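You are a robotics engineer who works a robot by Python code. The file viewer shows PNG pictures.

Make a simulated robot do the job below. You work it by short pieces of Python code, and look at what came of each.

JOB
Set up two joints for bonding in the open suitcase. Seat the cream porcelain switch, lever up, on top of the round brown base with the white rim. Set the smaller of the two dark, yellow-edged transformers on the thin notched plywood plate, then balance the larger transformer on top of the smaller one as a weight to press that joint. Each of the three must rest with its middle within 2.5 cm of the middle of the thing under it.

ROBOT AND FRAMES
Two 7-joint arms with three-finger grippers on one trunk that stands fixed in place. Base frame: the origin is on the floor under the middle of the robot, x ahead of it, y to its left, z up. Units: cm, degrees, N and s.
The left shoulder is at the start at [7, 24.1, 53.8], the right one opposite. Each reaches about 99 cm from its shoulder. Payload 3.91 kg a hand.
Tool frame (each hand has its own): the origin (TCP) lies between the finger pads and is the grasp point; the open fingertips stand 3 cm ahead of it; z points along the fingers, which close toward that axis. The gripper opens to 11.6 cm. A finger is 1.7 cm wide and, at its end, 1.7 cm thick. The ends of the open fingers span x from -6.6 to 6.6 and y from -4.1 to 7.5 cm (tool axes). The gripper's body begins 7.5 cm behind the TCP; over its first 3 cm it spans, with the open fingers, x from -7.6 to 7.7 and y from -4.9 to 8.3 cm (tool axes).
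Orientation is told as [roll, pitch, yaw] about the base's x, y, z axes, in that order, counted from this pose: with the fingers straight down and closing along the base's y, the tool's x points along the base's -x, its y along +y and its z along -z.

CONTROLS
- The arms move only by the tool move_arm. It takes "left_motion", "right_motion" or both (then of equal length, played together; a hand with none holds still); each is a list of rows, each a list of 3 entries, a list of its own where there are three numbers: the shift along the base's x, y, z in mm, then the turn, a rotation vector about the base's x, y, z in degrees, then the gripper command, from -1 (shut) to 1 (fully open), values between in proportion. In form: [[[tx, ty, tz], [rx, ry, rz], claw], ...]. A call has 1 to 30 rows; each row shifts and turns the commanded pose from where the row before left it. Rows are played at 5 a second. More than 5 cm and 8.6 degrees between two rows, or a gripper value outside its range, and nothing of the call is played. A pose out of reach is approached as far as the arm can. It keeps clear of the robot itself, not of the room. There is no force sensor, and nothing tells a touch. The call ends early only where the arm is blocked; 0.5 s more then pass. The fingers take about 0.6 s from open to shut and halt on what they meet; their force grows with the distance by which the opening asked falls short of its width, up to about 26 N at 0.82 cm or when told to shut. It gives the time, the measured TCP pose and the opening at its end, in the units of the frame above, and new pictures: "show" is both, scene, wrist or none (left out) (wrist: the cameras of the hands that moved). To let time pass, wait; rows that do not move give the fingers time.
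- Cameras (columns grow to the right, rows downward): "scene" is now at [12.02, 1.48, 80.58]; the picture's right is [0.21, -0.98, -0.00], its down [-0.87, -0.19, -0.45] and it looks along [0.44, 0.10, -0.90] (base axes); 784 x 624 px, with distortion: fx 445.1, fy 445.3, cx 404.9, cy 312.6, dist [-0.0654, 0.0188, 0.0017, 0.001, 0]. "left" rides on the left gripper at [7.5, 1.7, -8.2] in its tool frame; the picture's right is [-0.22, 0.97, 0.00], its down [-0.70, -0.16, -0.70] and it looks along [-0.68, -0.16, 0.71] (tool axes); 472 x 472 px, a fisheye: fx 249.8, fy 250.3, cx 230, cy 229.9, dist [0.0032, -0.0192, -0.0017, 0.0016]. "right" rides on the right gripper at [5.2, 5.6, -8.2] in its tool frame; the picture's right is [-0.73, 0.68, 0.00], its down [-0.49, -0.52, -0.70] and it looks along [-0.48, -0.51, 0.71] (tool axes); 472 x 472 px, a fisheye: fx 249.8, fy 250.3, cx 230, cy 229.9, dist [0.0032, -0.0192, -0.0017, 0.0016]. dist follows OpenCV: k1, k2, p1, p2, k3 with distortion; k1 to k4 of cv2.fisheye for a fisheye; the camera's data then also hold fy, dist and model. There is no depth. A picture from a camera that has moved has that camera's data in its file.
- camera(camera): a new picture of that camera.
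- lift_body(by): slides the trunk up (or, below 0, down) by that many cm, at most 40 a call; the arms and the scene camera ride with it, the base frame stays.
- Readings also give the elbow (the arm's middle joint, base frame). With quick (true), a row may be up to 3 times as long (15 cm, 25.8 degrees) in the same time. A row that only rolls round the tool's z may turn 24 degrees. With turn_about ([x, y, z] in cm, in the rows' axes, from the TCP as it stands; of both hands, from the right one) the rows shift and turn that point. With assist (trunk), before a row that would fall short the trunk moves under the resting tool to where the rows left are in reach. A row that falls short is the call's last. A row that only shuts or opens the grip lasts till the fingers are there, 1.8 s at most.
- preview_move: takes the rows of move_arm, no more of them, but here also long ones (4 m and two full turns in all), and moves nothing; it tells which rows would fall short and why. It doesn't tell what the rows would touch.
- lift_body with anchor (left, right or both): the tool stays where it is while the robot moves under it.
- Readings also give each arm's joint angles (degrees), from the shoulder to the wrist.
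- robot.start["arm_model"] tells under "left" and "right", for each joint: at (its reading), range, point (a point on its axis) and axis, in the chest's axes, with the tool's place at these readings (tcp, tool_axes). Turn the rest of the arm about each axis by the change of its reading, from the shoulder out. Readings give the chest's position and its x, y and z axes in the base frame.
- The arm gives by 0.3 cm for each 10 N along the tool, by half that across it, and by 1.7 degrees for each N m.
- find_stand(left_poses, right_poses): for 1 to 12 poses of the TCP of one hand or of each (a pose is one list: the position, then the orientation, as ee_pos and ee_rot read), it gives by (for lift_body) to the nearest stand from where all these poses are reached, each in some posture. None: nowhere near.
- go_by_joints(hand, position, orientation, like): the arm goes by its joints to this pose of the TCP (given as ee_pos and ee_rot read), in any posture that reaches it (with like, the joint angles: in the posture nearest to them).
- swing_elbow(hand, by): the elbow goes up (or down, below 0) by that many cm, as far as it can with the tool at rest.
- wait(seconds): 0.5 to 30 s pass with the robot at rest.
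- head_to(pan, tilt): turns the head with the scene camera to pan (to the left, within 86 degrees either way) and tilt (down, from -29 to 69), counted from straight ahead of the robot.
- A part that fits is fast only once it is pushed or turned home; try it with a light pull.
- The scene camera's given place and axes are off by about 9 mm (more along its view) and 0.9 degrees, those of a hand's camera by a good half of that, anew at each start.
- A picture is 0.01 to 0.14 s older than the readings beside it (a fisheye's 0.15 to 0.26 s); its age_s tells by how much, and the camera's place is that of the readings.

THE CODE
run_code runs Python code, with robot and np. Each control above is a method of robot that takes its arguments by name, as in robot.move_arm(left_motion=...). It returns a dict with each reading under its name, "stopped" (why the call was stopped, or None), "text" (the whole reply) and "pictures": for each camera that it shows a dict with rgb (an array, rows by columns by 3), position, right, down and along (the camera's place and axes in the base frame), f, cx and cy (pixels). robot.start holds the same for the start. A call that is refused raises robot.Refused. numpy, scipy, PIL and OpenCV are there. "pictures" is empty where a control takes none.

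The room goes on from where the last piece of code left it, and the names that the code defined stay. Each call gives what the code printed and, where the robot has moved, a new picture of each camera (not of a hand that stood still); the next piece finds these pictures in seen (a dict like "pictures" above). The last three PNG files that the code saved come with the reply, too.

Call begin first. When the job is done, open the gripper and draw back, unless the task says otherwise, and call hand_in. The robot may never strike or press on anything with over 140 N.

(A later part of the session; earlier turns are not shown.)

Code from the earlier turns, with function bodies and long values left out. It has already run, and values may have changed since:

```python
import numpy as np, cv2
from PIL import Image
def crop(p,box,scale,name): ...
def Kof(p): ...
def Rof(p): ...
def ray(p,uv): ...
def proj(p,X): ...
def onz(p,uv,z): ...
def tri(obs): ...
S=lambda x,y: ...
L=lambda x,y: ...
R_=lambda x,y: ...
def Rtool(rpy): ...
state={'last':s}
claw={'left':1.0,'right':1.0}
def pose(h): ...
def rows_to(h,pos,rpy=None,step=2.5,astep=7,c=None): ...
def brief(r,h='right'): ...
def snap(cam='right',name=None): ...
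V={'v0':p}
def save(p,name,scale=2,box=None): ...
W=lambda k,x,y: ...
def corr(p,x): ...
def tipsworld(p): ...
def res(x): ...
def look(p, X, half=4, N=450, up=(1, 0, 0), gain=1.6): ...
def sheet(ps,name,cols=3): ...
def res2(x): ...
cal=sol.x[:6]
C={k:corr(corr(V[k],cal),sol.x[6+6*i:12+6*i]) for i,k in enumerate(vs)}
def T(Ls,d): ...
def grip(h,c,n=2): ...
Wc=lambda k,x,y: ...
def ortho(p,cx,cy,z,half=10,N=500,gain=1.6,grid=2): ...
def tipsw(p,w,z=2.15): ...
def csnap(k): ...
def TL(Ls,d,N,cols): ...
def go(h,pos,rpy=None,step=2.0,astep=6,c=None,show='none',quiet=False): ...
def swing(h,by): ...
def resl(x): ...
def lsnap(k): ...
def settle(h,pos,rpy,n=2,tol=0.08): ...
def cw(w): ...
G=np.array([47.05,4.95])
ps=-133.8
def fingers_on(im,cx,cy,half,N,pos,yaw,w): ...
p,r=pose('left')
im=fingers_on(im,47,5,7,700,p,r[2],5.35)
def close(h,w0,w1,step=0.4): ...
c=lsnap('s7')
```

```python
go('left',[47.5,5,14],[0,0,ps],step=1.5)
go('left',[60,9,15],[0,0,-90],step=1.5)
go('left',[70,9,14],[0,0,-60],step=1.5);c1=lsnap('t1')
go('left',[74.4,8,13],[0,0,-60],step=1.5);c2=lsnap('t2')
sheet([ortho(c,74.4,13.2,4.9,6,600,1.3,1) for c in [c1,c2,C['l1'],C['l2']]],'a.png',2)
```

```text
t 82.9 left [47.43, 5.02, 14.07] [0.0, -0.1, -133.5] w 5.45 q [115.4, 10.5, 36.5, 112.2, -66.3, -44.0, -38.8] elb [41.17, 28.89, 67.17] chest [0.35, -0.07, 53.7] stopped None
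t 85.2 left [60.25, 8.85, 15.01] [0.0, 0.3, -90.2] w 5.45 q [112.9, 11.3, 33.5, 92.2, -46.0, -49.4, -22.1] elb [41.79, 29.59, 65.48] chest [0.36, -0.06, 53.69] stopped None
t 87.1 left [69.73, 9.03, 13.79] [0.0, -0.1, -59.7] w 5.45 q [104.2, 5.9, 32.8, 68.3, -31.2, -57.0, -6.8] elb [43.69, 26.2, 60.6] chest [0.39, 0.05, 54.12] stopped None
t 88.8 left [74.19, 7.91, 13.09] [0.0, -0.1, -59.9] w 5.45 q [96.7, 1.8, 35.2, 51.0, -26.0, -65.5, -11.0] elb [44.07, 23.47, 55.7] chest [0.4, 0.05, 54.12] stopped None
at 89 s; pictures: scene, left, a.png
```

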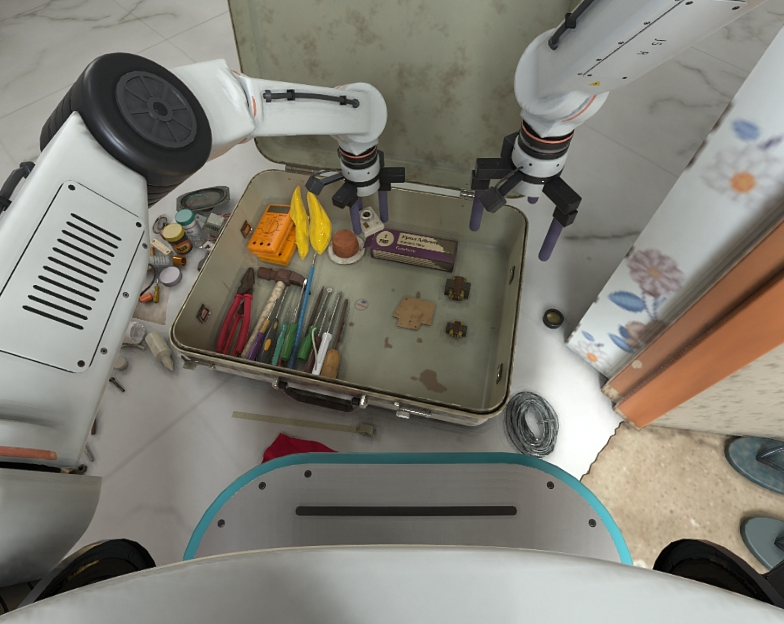

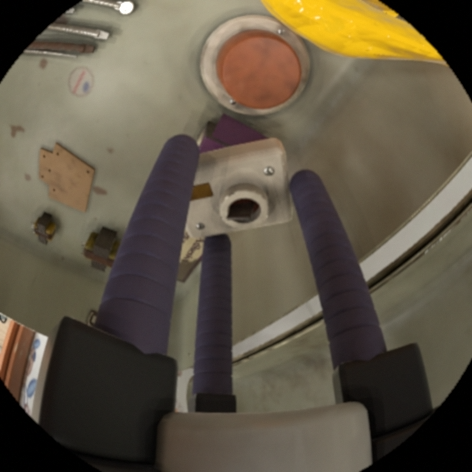

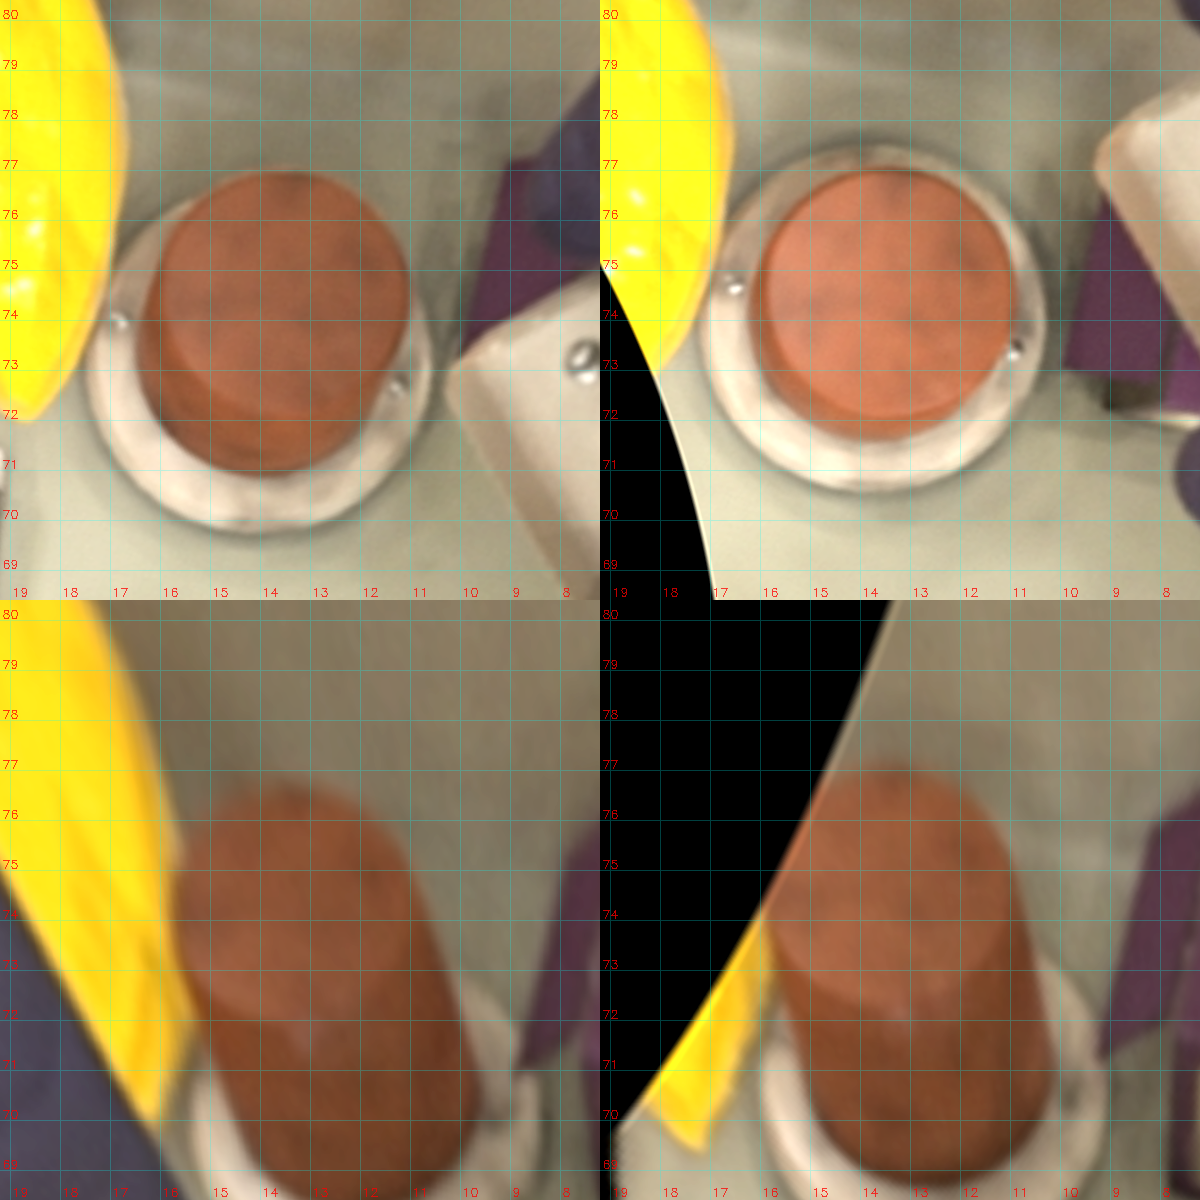

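```python
Tg=[74.67,13.55]
go('left',[*Tg,11.5],[0,0,-60],step=1.2)
go('left',[*Tg,8.9],[0,0,-60],step=0.6);settle('left',[*Tg,8.9],[0,0,-60],tol=0.1)
c=lsnap('t3');save(c,'a.png')
rc=corr(snap('right'),cal);scn=robot.camera(camera='scene')['pictures']['scene']
sheet([look(rc,[74.5,13.4,5],6,500,up=(0,0,1)),look(scn,[74.5,13.4,5],6,500,up=(0,0,1),gain=1.2),look(c,[74.5,13.4,5],6,500,gain=1.2)],'b.png',3)
```

```text
t 91.0 left [74.7, 13.6, 11.41] [0.0, 0.3, -59.9] w 5.45 q [96.2, 6.4, 33.9, 52.0, -26.9, -64.1, -15.4] elb [43.96, 26.25, 55.2] chest [0.28, -0.06, 53.72] stopped None
t 92.6 left [74.69, 13.46, 8.86] [0.1, -0.3, -59.9] w 5.45 q [93.2, 5.7, 33.7, 49.5, -27.3, -62.1, -16.9] elb [44.03, 25.72, 52.98] chest [0.28, -0.06, 53.72] stopped None
t 94.7 left [74.73, 13.68, 8.71] [-0.2, -0.1, -60.2] w 5.45 q [92.7, 5.5, 33.9, 48.7, -26.9, -62.9, -17.3] elb [44.21, 25.97, 52.74] chest [0.28, -0.06, 53.72] stopped None
at 96 s; pictures: scene, left, a.png, b.png
```

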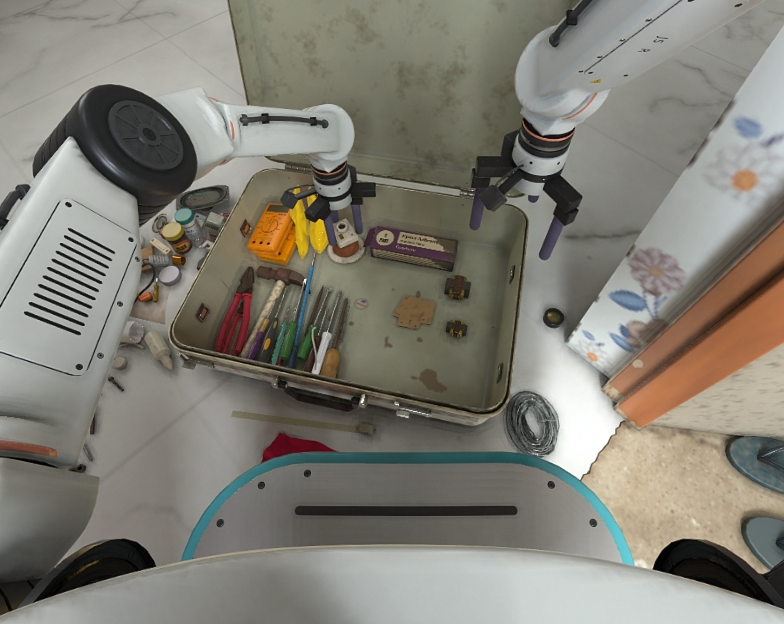

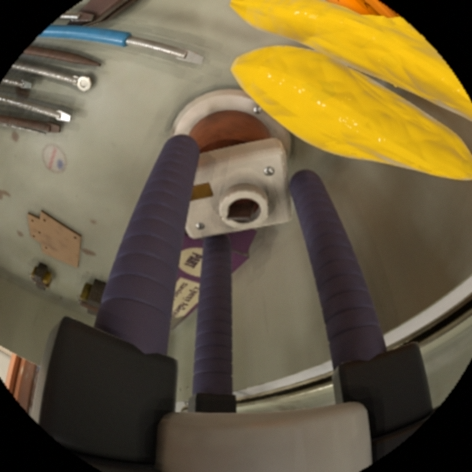

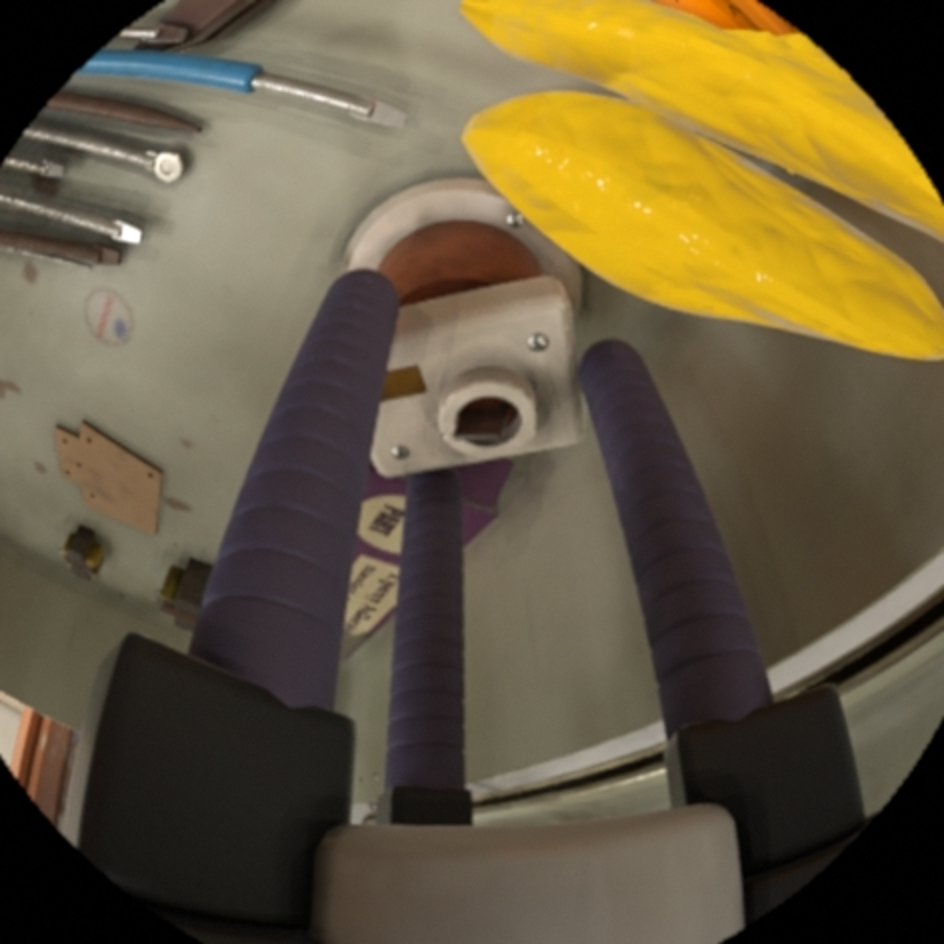

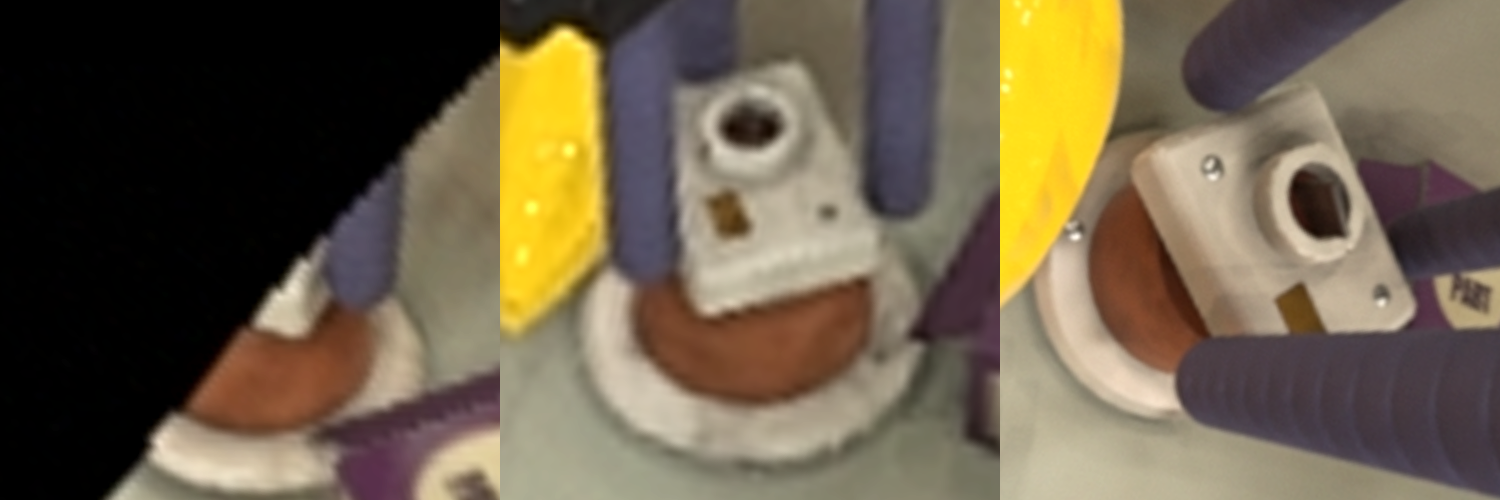

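```python
def rel(h,d,n=1,rv=(0,0,0)):
    r=robot.move_arm(**{h+'_motion':[[[float(x*10/n) for x in d],[float(x/n) for x in rv],float(claw[h])]]*n},show='none');state['last']=r
    if r['stopped']: brief(r,h);raise RuntimeError(r['stopped'])
    state['last']=robot.wait(seconds=0.5);brief(state['last'],h)
rel('left',[-0.05,-0.05,-0.65],4)
c=lsnap('t4');save(c,'a.png')
def opn(h,w0,w1,step=0.35):
    ws=np.arange(w0+step,w1+1e-6,step)
    rows=[[[0,0,0],[0,0,0],float(cw(w))] for w in ws]
    r=robot.move_arm(**{h+'_motion':rows},show='none');state['last']=r;claw[h]=float(cw(ws[-1]))
    state['last']=robot.wait(seconds=0.5);brief(state['last'],h)
opn('left',4.0,7.2)
c=lsnap('t5');save(c,'b.png')
```

```text
t 97.2 left [74.65, 13.45, 8.23] [-0.1, -0.1, -60.3] w 5.45 q [92.2, 5.3, 33.7, 48.4, -27.0, -62.5, -17.5] elb [44.05, 25.88, 52.37] chest [0.26, -0.06, 53.72] stopped None
t 101.1 left [74.68, 13.44, 8.13] [0.0, 0.1, -60.3] w 7.18 q [92.1, 5.1, 33.5, 48.1, -27.1, -62.4, -17.4] elb [44.13, 25.71, 52.36] chest [0.27, -0.06, 53.72] stopped None
at 102 s; pictures: scene, left, a.png, b.png
```

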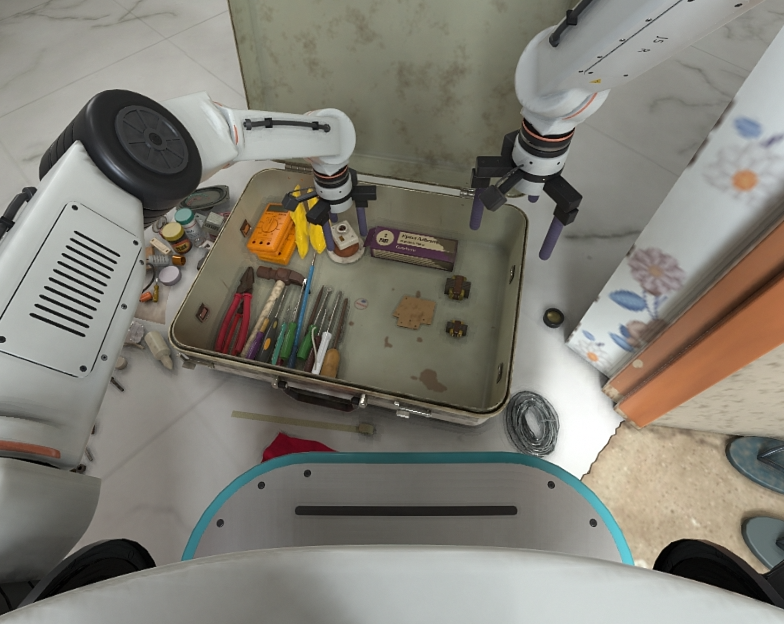

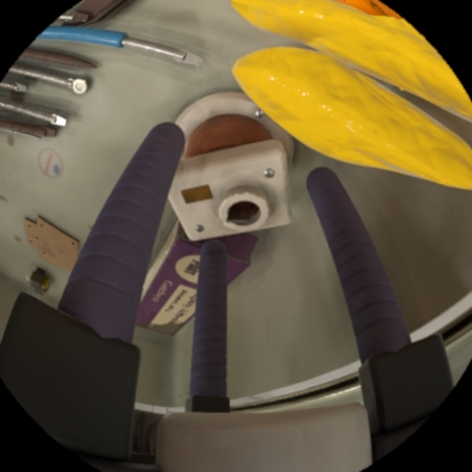

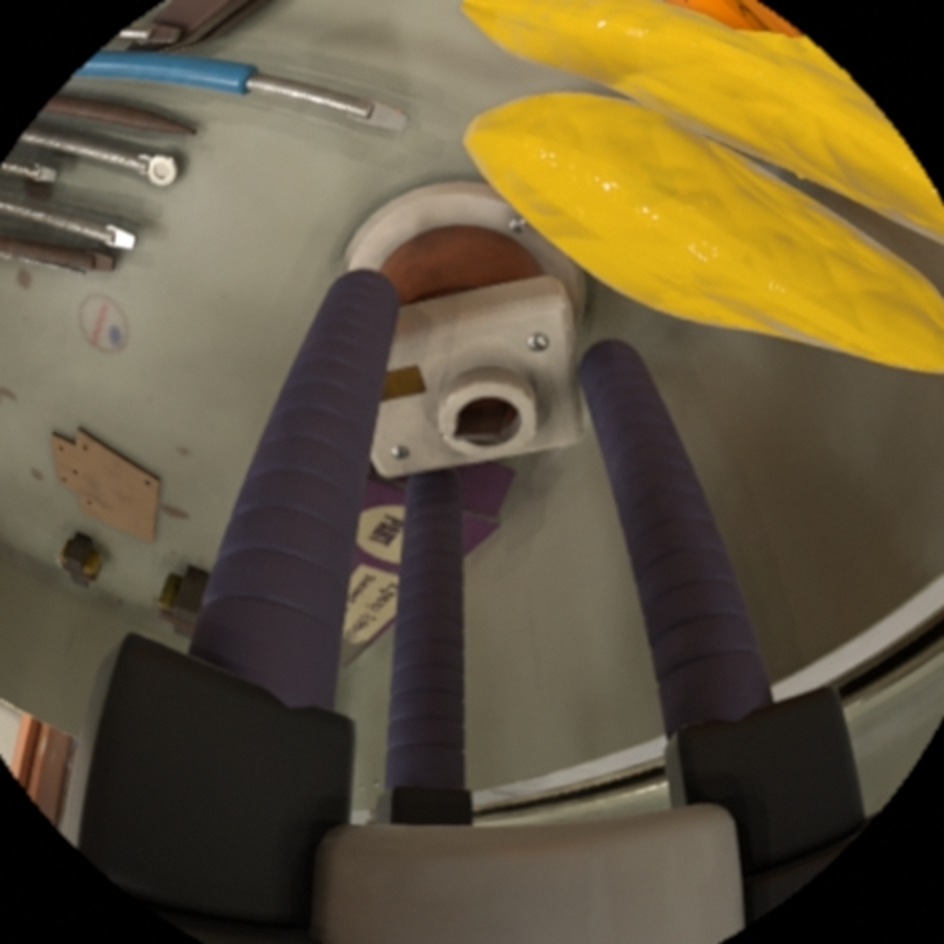

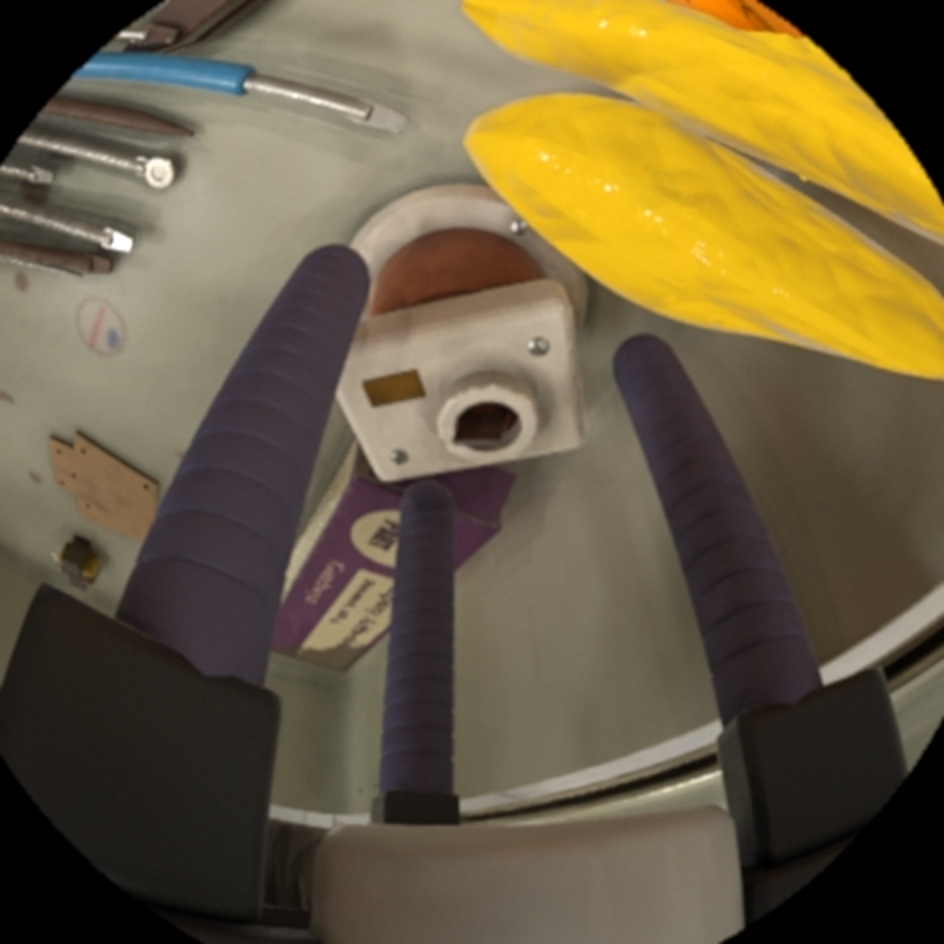

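```python
go('left',[74.67,13.45,14.5],[0,0,-60],step=1.0)
go('left',[75.5,7.5,14.5],[0,0,-60],step=1.5,c=1.0);c=lsnap('t6')
sheet([ortho(c,74.5,13.4,6.5,5,600,1.2,1),ortho(c,74.5,13.4,1.2,5,600,1.2,1)],'a.png',2)
go('left',[68,12,18],[0,0,-70]);
go('left',[59,22,17],[0,0,-80]);c=lsnap('w0')
```

```text
t 103.5 left [74.52, 13.46, 14.57] [0.0, 0.3, -59.9] w 7.18 q [99.6, 7.6, 34.8, 55.4, -27.2, -65.2, -13.7] elb [43.96, 26.92, 57.28] chest [0.37, 0.04, 53.97] stopped None
t 104.9 left [75.79, 7.56, 14.41] [0.2, 0.0, -59.9] w 11.56 q [96.2, 0.6, 35.6, 46.9, -24.0, -68.8, -11.6] elb [43.89, 22.42, 55.55] chest [0.37, 0.03, 53.97] stopped None
t 106.8 left [67.81, 12.01, 18.18] [0.2, 0.0, -69.6] w 11.56 q [111.2, 12.4, 34.2, 78.4, -35.1, -58.1, -13.7] elb [41.87, 30.45, 64.4] chest [0.31, -0.05, 53.67] stopped None
t 108.6 left [59.14, 22.1, 16.92] [0.2, -0.1, -80.4] w 11.56 q [119.9, 25.6, 25.5, 100.3, -48.9, -47.0, -22.9] elb [37.94, 38.76, 68.03] chest [0.3, -0.02, 53.67] stopped None
at 109 s; pictures: scene, left, a.png
```

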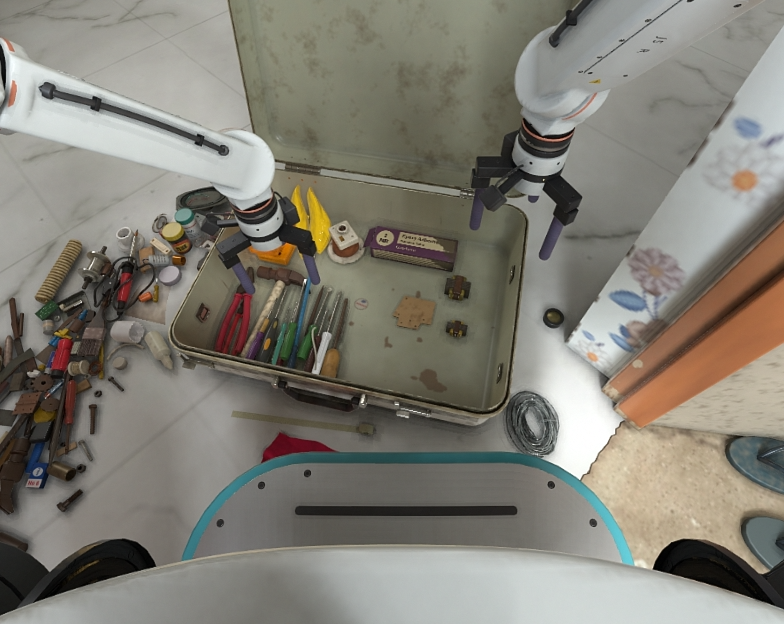

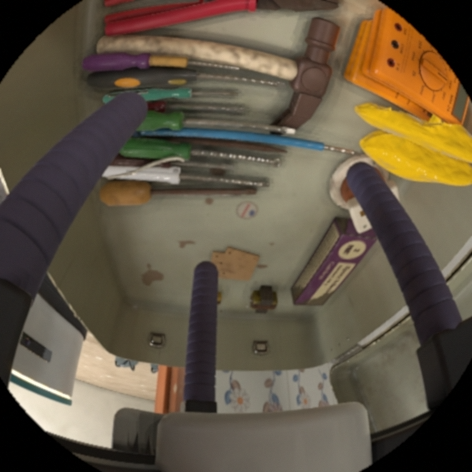

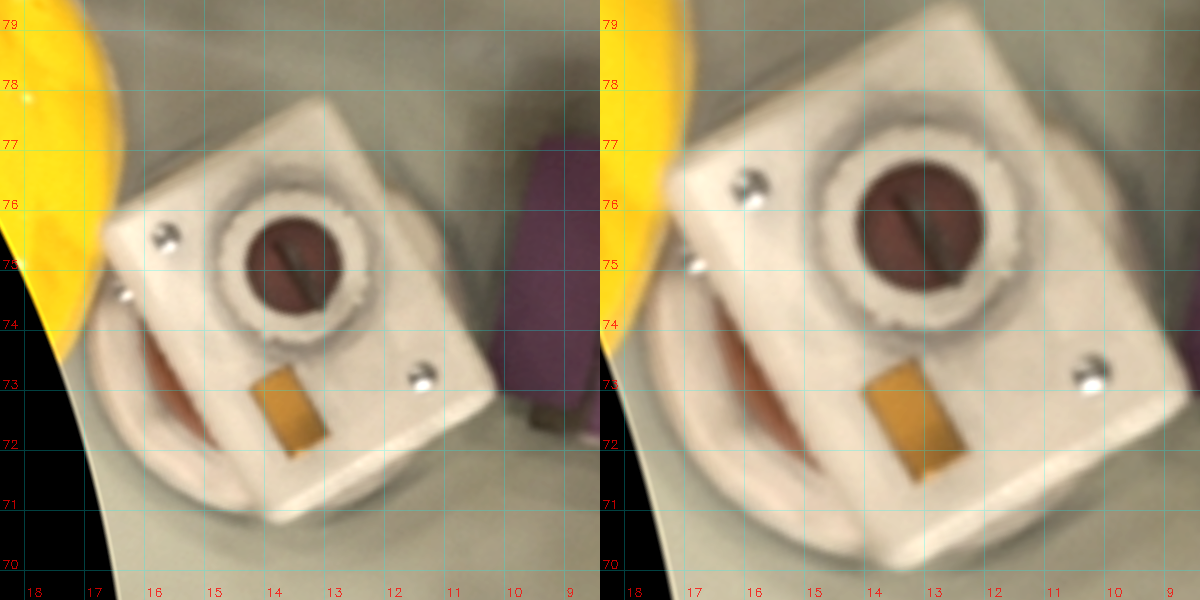

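```python
swing('left',4)
def rgo(pos,rpy,seg=5,aseg=30,**kw):
    p,r=pose('right');pos=np.array(pos,float);rpy=np.array(rpy,float)
    n=int(max(1,np.ceil(np.linalg.norm(pos-p)/seg),np.ceil(abs(rpy[2]-r[2])/aseg)))
    for i in range(1,n+1):
        o=go('right',p+(pos-p)*i/n,r+(rpy-r)*i/n,quiet=True,**kw)
        if o['right_elbow'][1]<-24.5: swing('right',2)
    brief(state['last'],'right')
rgo([56,-9,24],[0,0,0])
rgo([55,-8,16],[0,0,-102.6])
rgo([53.6,-10,12],[0,0,-102.6],c=cw(7.4))
c=csnap('k1')
im=ortho(c,54,-10,2.9,6,720,1.8,1)
Image.fromarray(im).save('a.png')
```

```text
t 110.3 left [59.19, 22.12, 16.96] [0.1, 0.0, -80.3] w 11.56 q [124.7, 13.0, 13.4, 100.2, -29.0, -35.8, -40.3] elb [38.8, 31.89, 71.57] chest [0.19, 0.02, 53.67] stopped None
t 112.8 right [56.03, -9.1, 24.07] [0.1, 0.1, 0.1] w 11.59 q [137.2, -9.4, 14.2, 104.8, 4.2, -36.7, 30.6] elb [34.23, -17.22, 78.17] chest [0.19, 0.04, 53.68] stopped None
t 118.6 right [55.19, -8.16, 16.04] [0.0, -0.2, -102.6] w 11.59 q [128.3, -17.1, 9.6, 102.4, 13.4, -27.6, 123.2] elb [36.75, -12.89, 73.09] chest [0.28, 0.08, 53.83] stopped None
t 120.3 right [53.41, -9.82, 11.93] [0.3, 0.2, -102.5] w 7.37 q [123.6, -16.3, 8.1, 103.9, 11.8, -20.5, 119.4] elb [38.37, -13.18, 70.4] chest [0.28, 0.08, 53.83] stopped None
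at 121 s; pictures: scene, right, a.png
```

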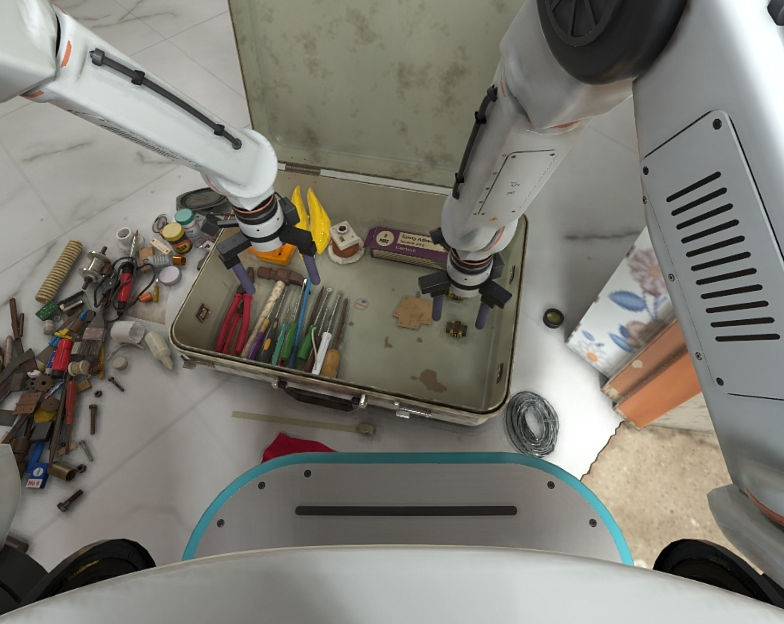

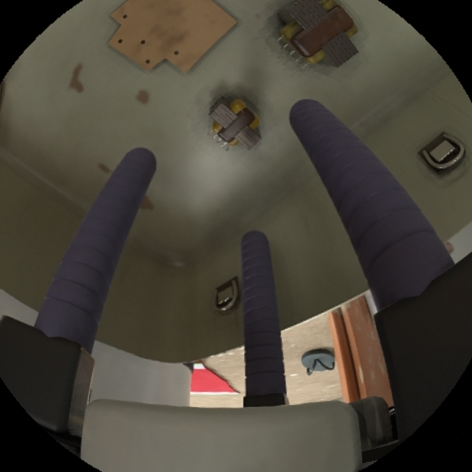

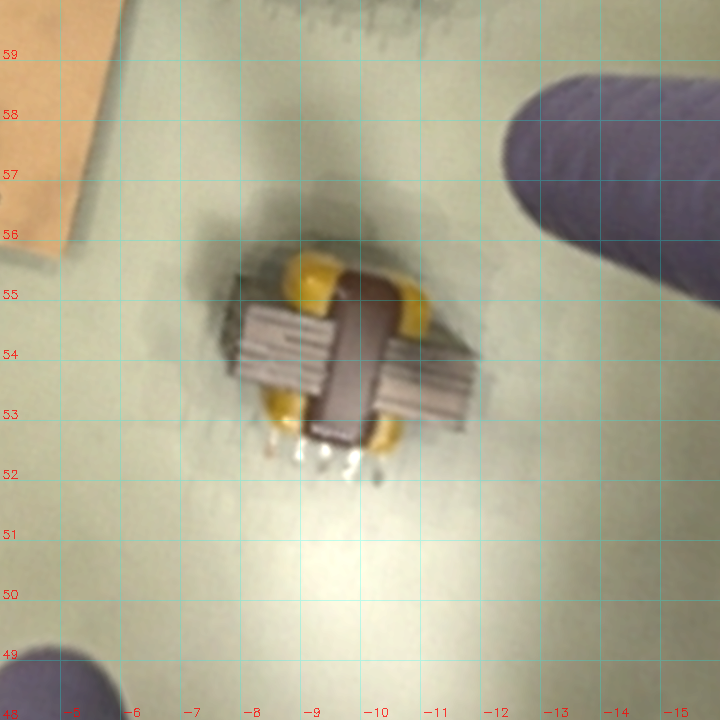

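```python
ps=-102.6
rgo([53.65,-9.9,7.2],[0,0,ps],step=1.0);settle('right',[53.65,-9.9,7.2],[0,0,ps],n=1,tol=0.15)
c=csnap('k2');p,r=pose('right')
im=ortho(c,54,-10,2.9,6,720,1.8,1);im=fingers_on(im,54,-10,6,720,p,r[2],7.4);im=fingers_on(im,54,-10,6,720,p,r[2],3.4)
Image.fromarray(im).save('a.png')
scn=robot.camera(camera='scene')['pictures']['scene'];save(scn,'b.png',4,(400,220,560,400))
```

```text
t 122.3 right [53.55, -9.93, 7.21] [-0.3, 0.0, -102.6] w 7.37 q [116.3, -16.8, 6.1, 99.0, 11.8, -18.7, 118.3] elb [40.0, -12.93, 66.64] chest [0.28, 0.08, 53.83] stopped None
t 122.8 right [53.54, -9.92, 7.22] [-0.3, 0.1, -102.6] w 7.37 q [116.3, -16.8, 6.1, 99.1, 11.8, -18.7, 118.3] elb [40.37, -12.82, 66.9] chest [0.28, 0.08, 53.83] stopped None
at 123 s; pictures: scene, right, a.png, b.png
```

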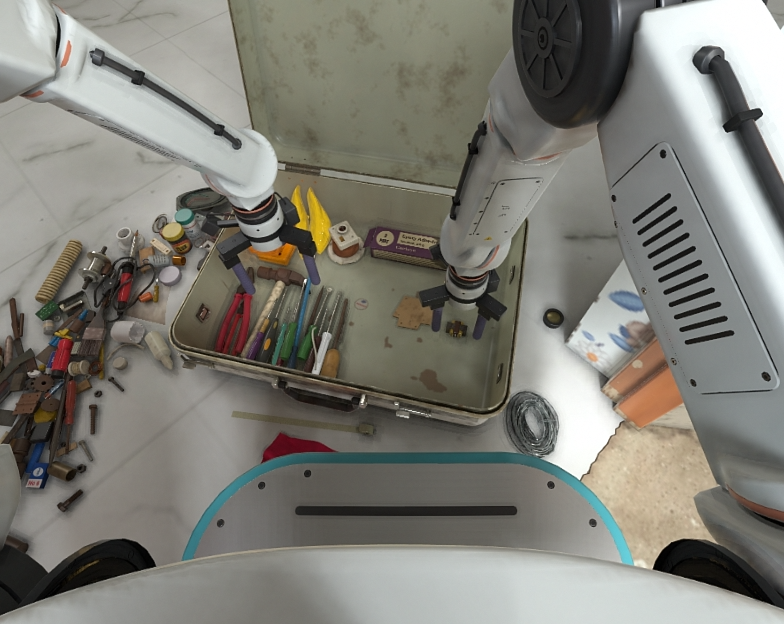

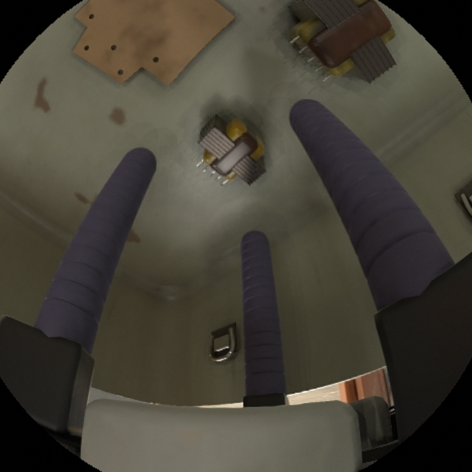

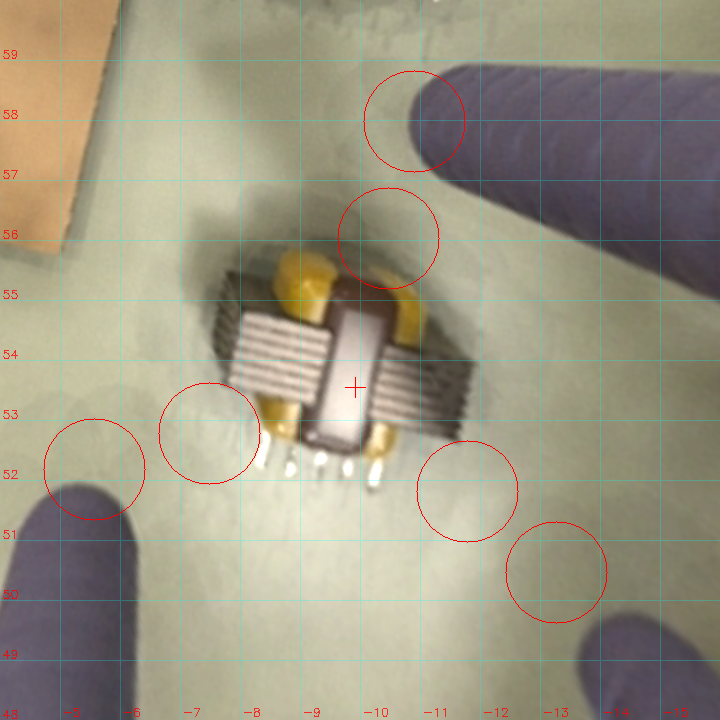

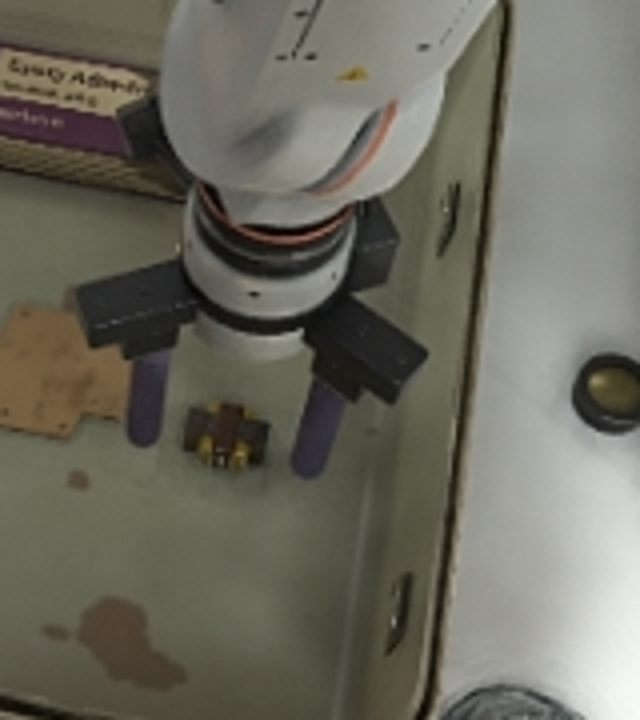

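```python
go('right',[53.57,-9.76,4.15],[0,0,ps],step=0.7);state['last']=robot.wait(seconds=0.5);brief(state['last'])
c=csnap('k3');save(c,'a.png')
close('right',7.4,2.0)
c=csnap('k4');save(c,'b.png')
```

```text
t 124.6 right [53.7, -9.74, 4.2] [-0.1, 0.0, -102.7] w 7.37 q [111.7, -17.6, 4.8, 96.1, 11.7, -16.6, 117.6] elb [41.14, -12.76, 63.76] chest [0.29, 0.08, 53.83] stopped None
t 125.1 right [53.68, -9.74, 4.21] [0.0, 0.0, -102.7] w 7.37 q [111.7, -17.6, 4.8, 96.1, 11.7, -16.5, 117.6] elb [41.14, -12.76, 63.76] chest [0.28, 0.08, 53.83] stopped None
t 129.6 right [53.68, -9.71, 4.24] [-0.1, -0.2, -102.7] w 3.15 q [111.8, -17.8, 4.8, 96.0, 11.9, -16.9, 117.8] elb [41.05, -12.42, 63.74] chest [0.29, 0.08, 53.83] stopped None
at 130 s; pictures: scene, right, a.png, b.png
```

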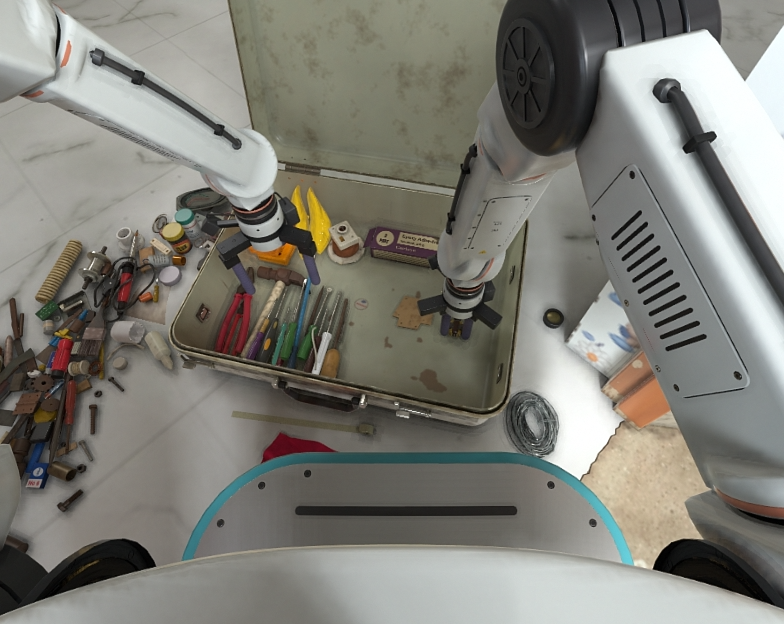

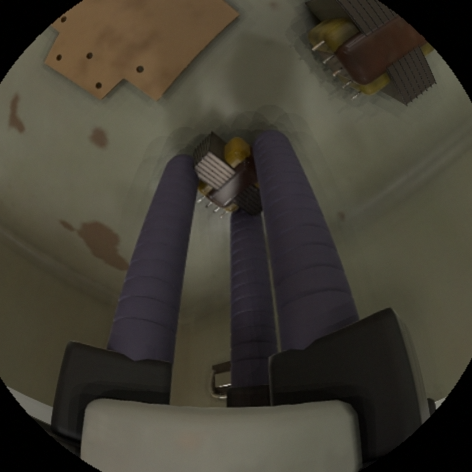

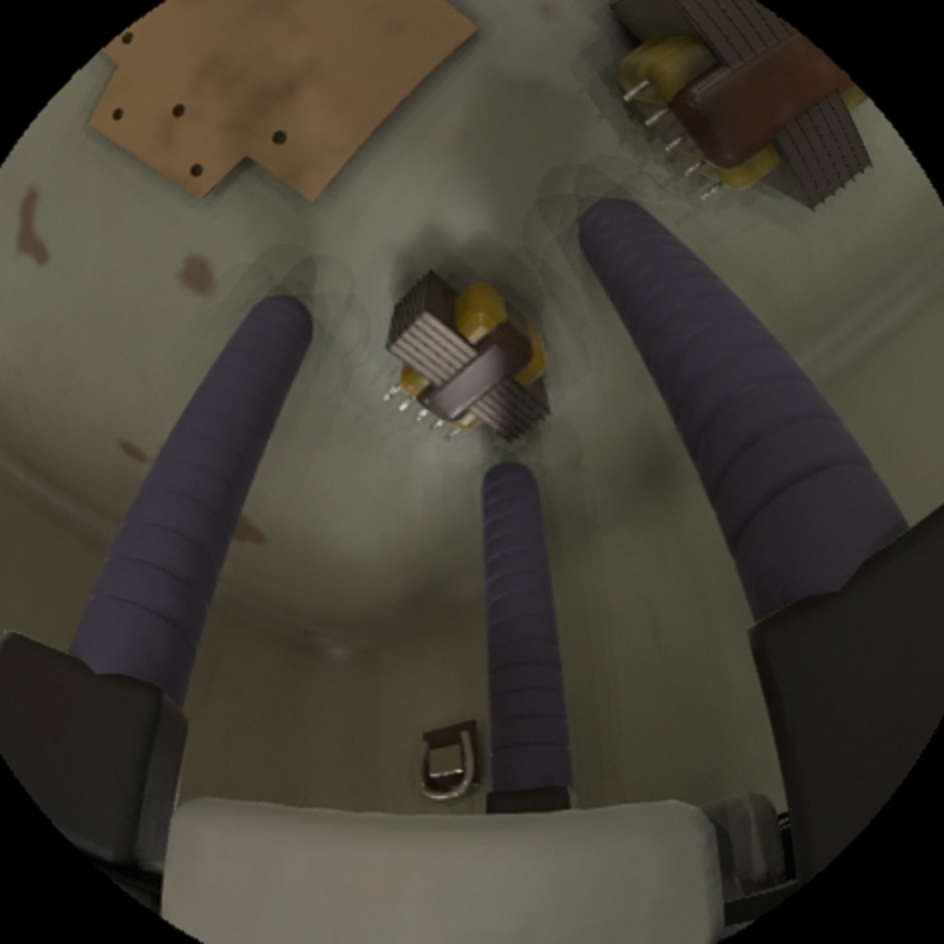

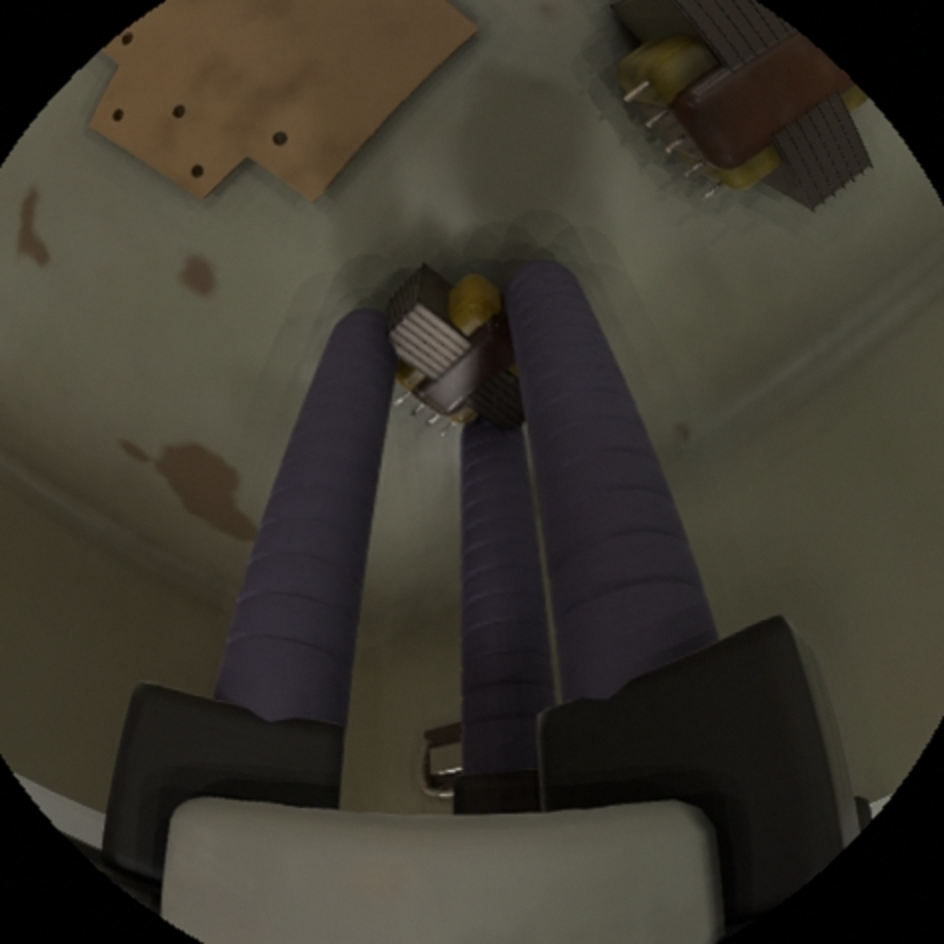

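```python
go('right',[53.68,-9.7,6.0],[0,0,ps],step=0.6);c=csnap('k5');save(c,'a.png')
go('right',[53.7,-9.5,9.0],[0,0,ps],step=1.0)
rgo([53.5,-4,9.0],[0,0,ps],step=1.2);c=csnap('k6')
Image.fromarray(ortho(c,58,-2,1.05,6,720,1.5,1)).save('b.png')
```

```text
t 131.2 right [53.73, -9.79, 6.0] [-0.2, 0.3, -102.6] w 2.98 q [114.4, -16.2, 6.3, 98.1, 8.6, -17.5, 120.3] elb [40.52, -13.63, 65.34] chest [0.24, 0.11, 53.58] stopped None
t 132.9 right [53.74, -9.65, 9.1] [0.3, 0.2, -102.7] w 2.9 q [119.2, -16.2, 7.4, 101.2, 9.7, -18.7, 120.4] elb [39.37, -13.04, 68.27] chest [0.24, 0.11, 53.58] stopped None
t 135.0 right [53.43, -3.81, 9.06] [-0.4, 0.0, -102.7] w 2.9 q [118.8, -21.5, 10.5, 97.2, 8.4, -22.6, 129.6] elb [38.14, -10.11, 67.36] chest [0.3, 0.01, 53.67] stopped None
at 135 s; pictures: scene, right, a.png, b.png
```

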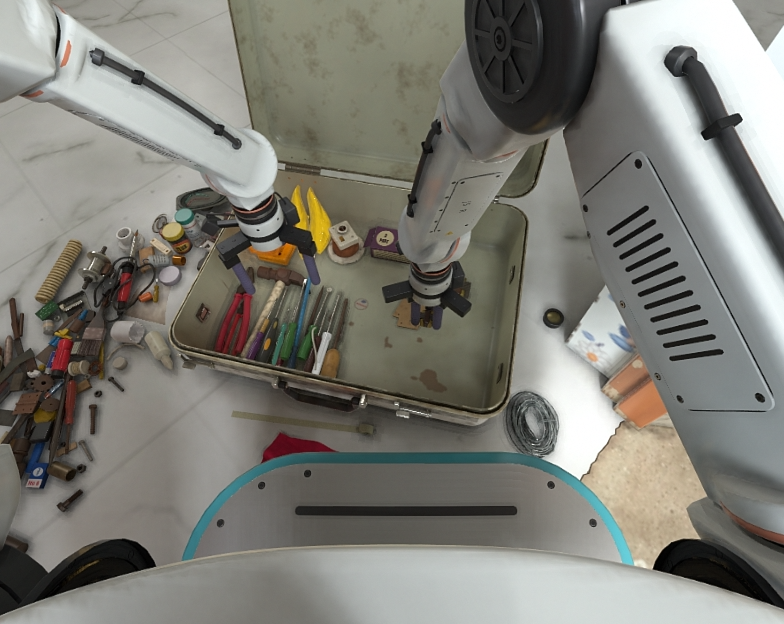

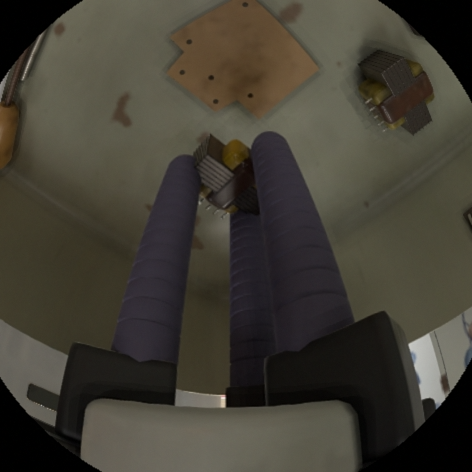

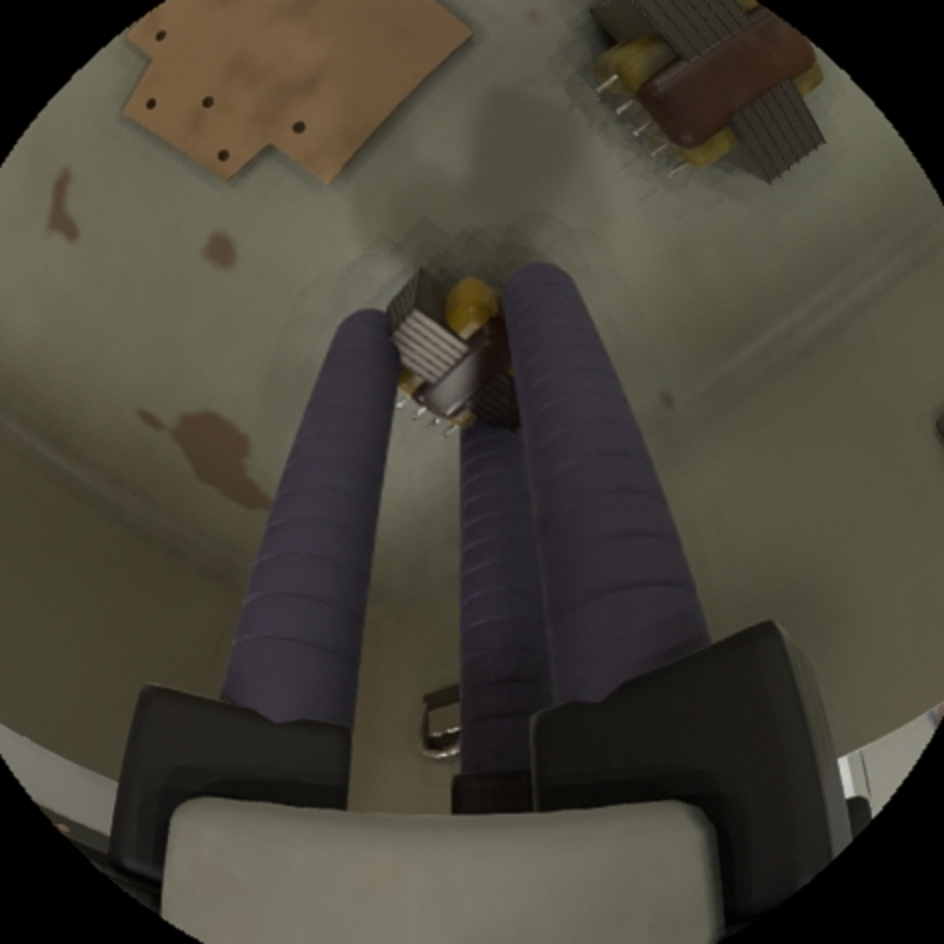

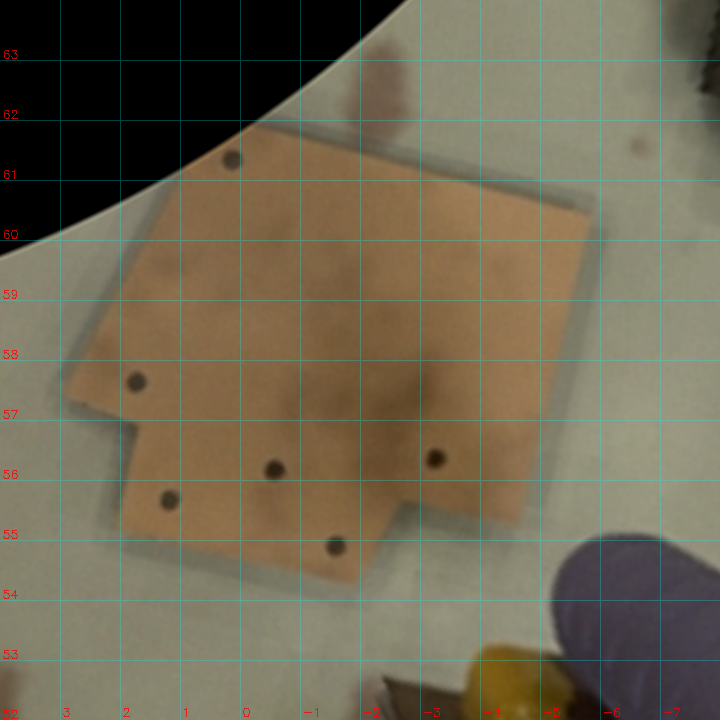

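```python
def big(p,box,sc,g=2.0):
    im=np.clip(p['rgb'][box[1]:box[3],box[0]:box[2]].astype(float)*g,0,255).astype(np.uint8)
    return cv2.resize(im,None,fx=sc,fy=sc,interpolation=cv2.INTER_CUBIC)
sheet([big(V[k],(180,120,290,230),5) for k in ['k3','k4','k5','k6']],'a.png',2)
lc=lsnap('w1');scn=robot.camera(camera='scene')['pictures']['scene']
sheet([look(lc,[53.5,-3.8,6.5],5,500,up=(0,0,1),gain=2),look(scn,[53.5,-3.8,6.5],5,500,up=(0,0,1),gain=2)],'b.png',2)
brief(state['last'])
```

```text
t 136.0 right [53.41, -3.83, 9.05] [-0.4, 0.0, -102.7] w 2.9 q [118.8, -21.5, 10.5, 97.2, 8.4, -22.6, 129.6] elb [38.14, -10.11, 67.36] chest [0.3, 0.01, 53.67] stopped None
at 136 s; pictures: scene, a.png, b.png
```

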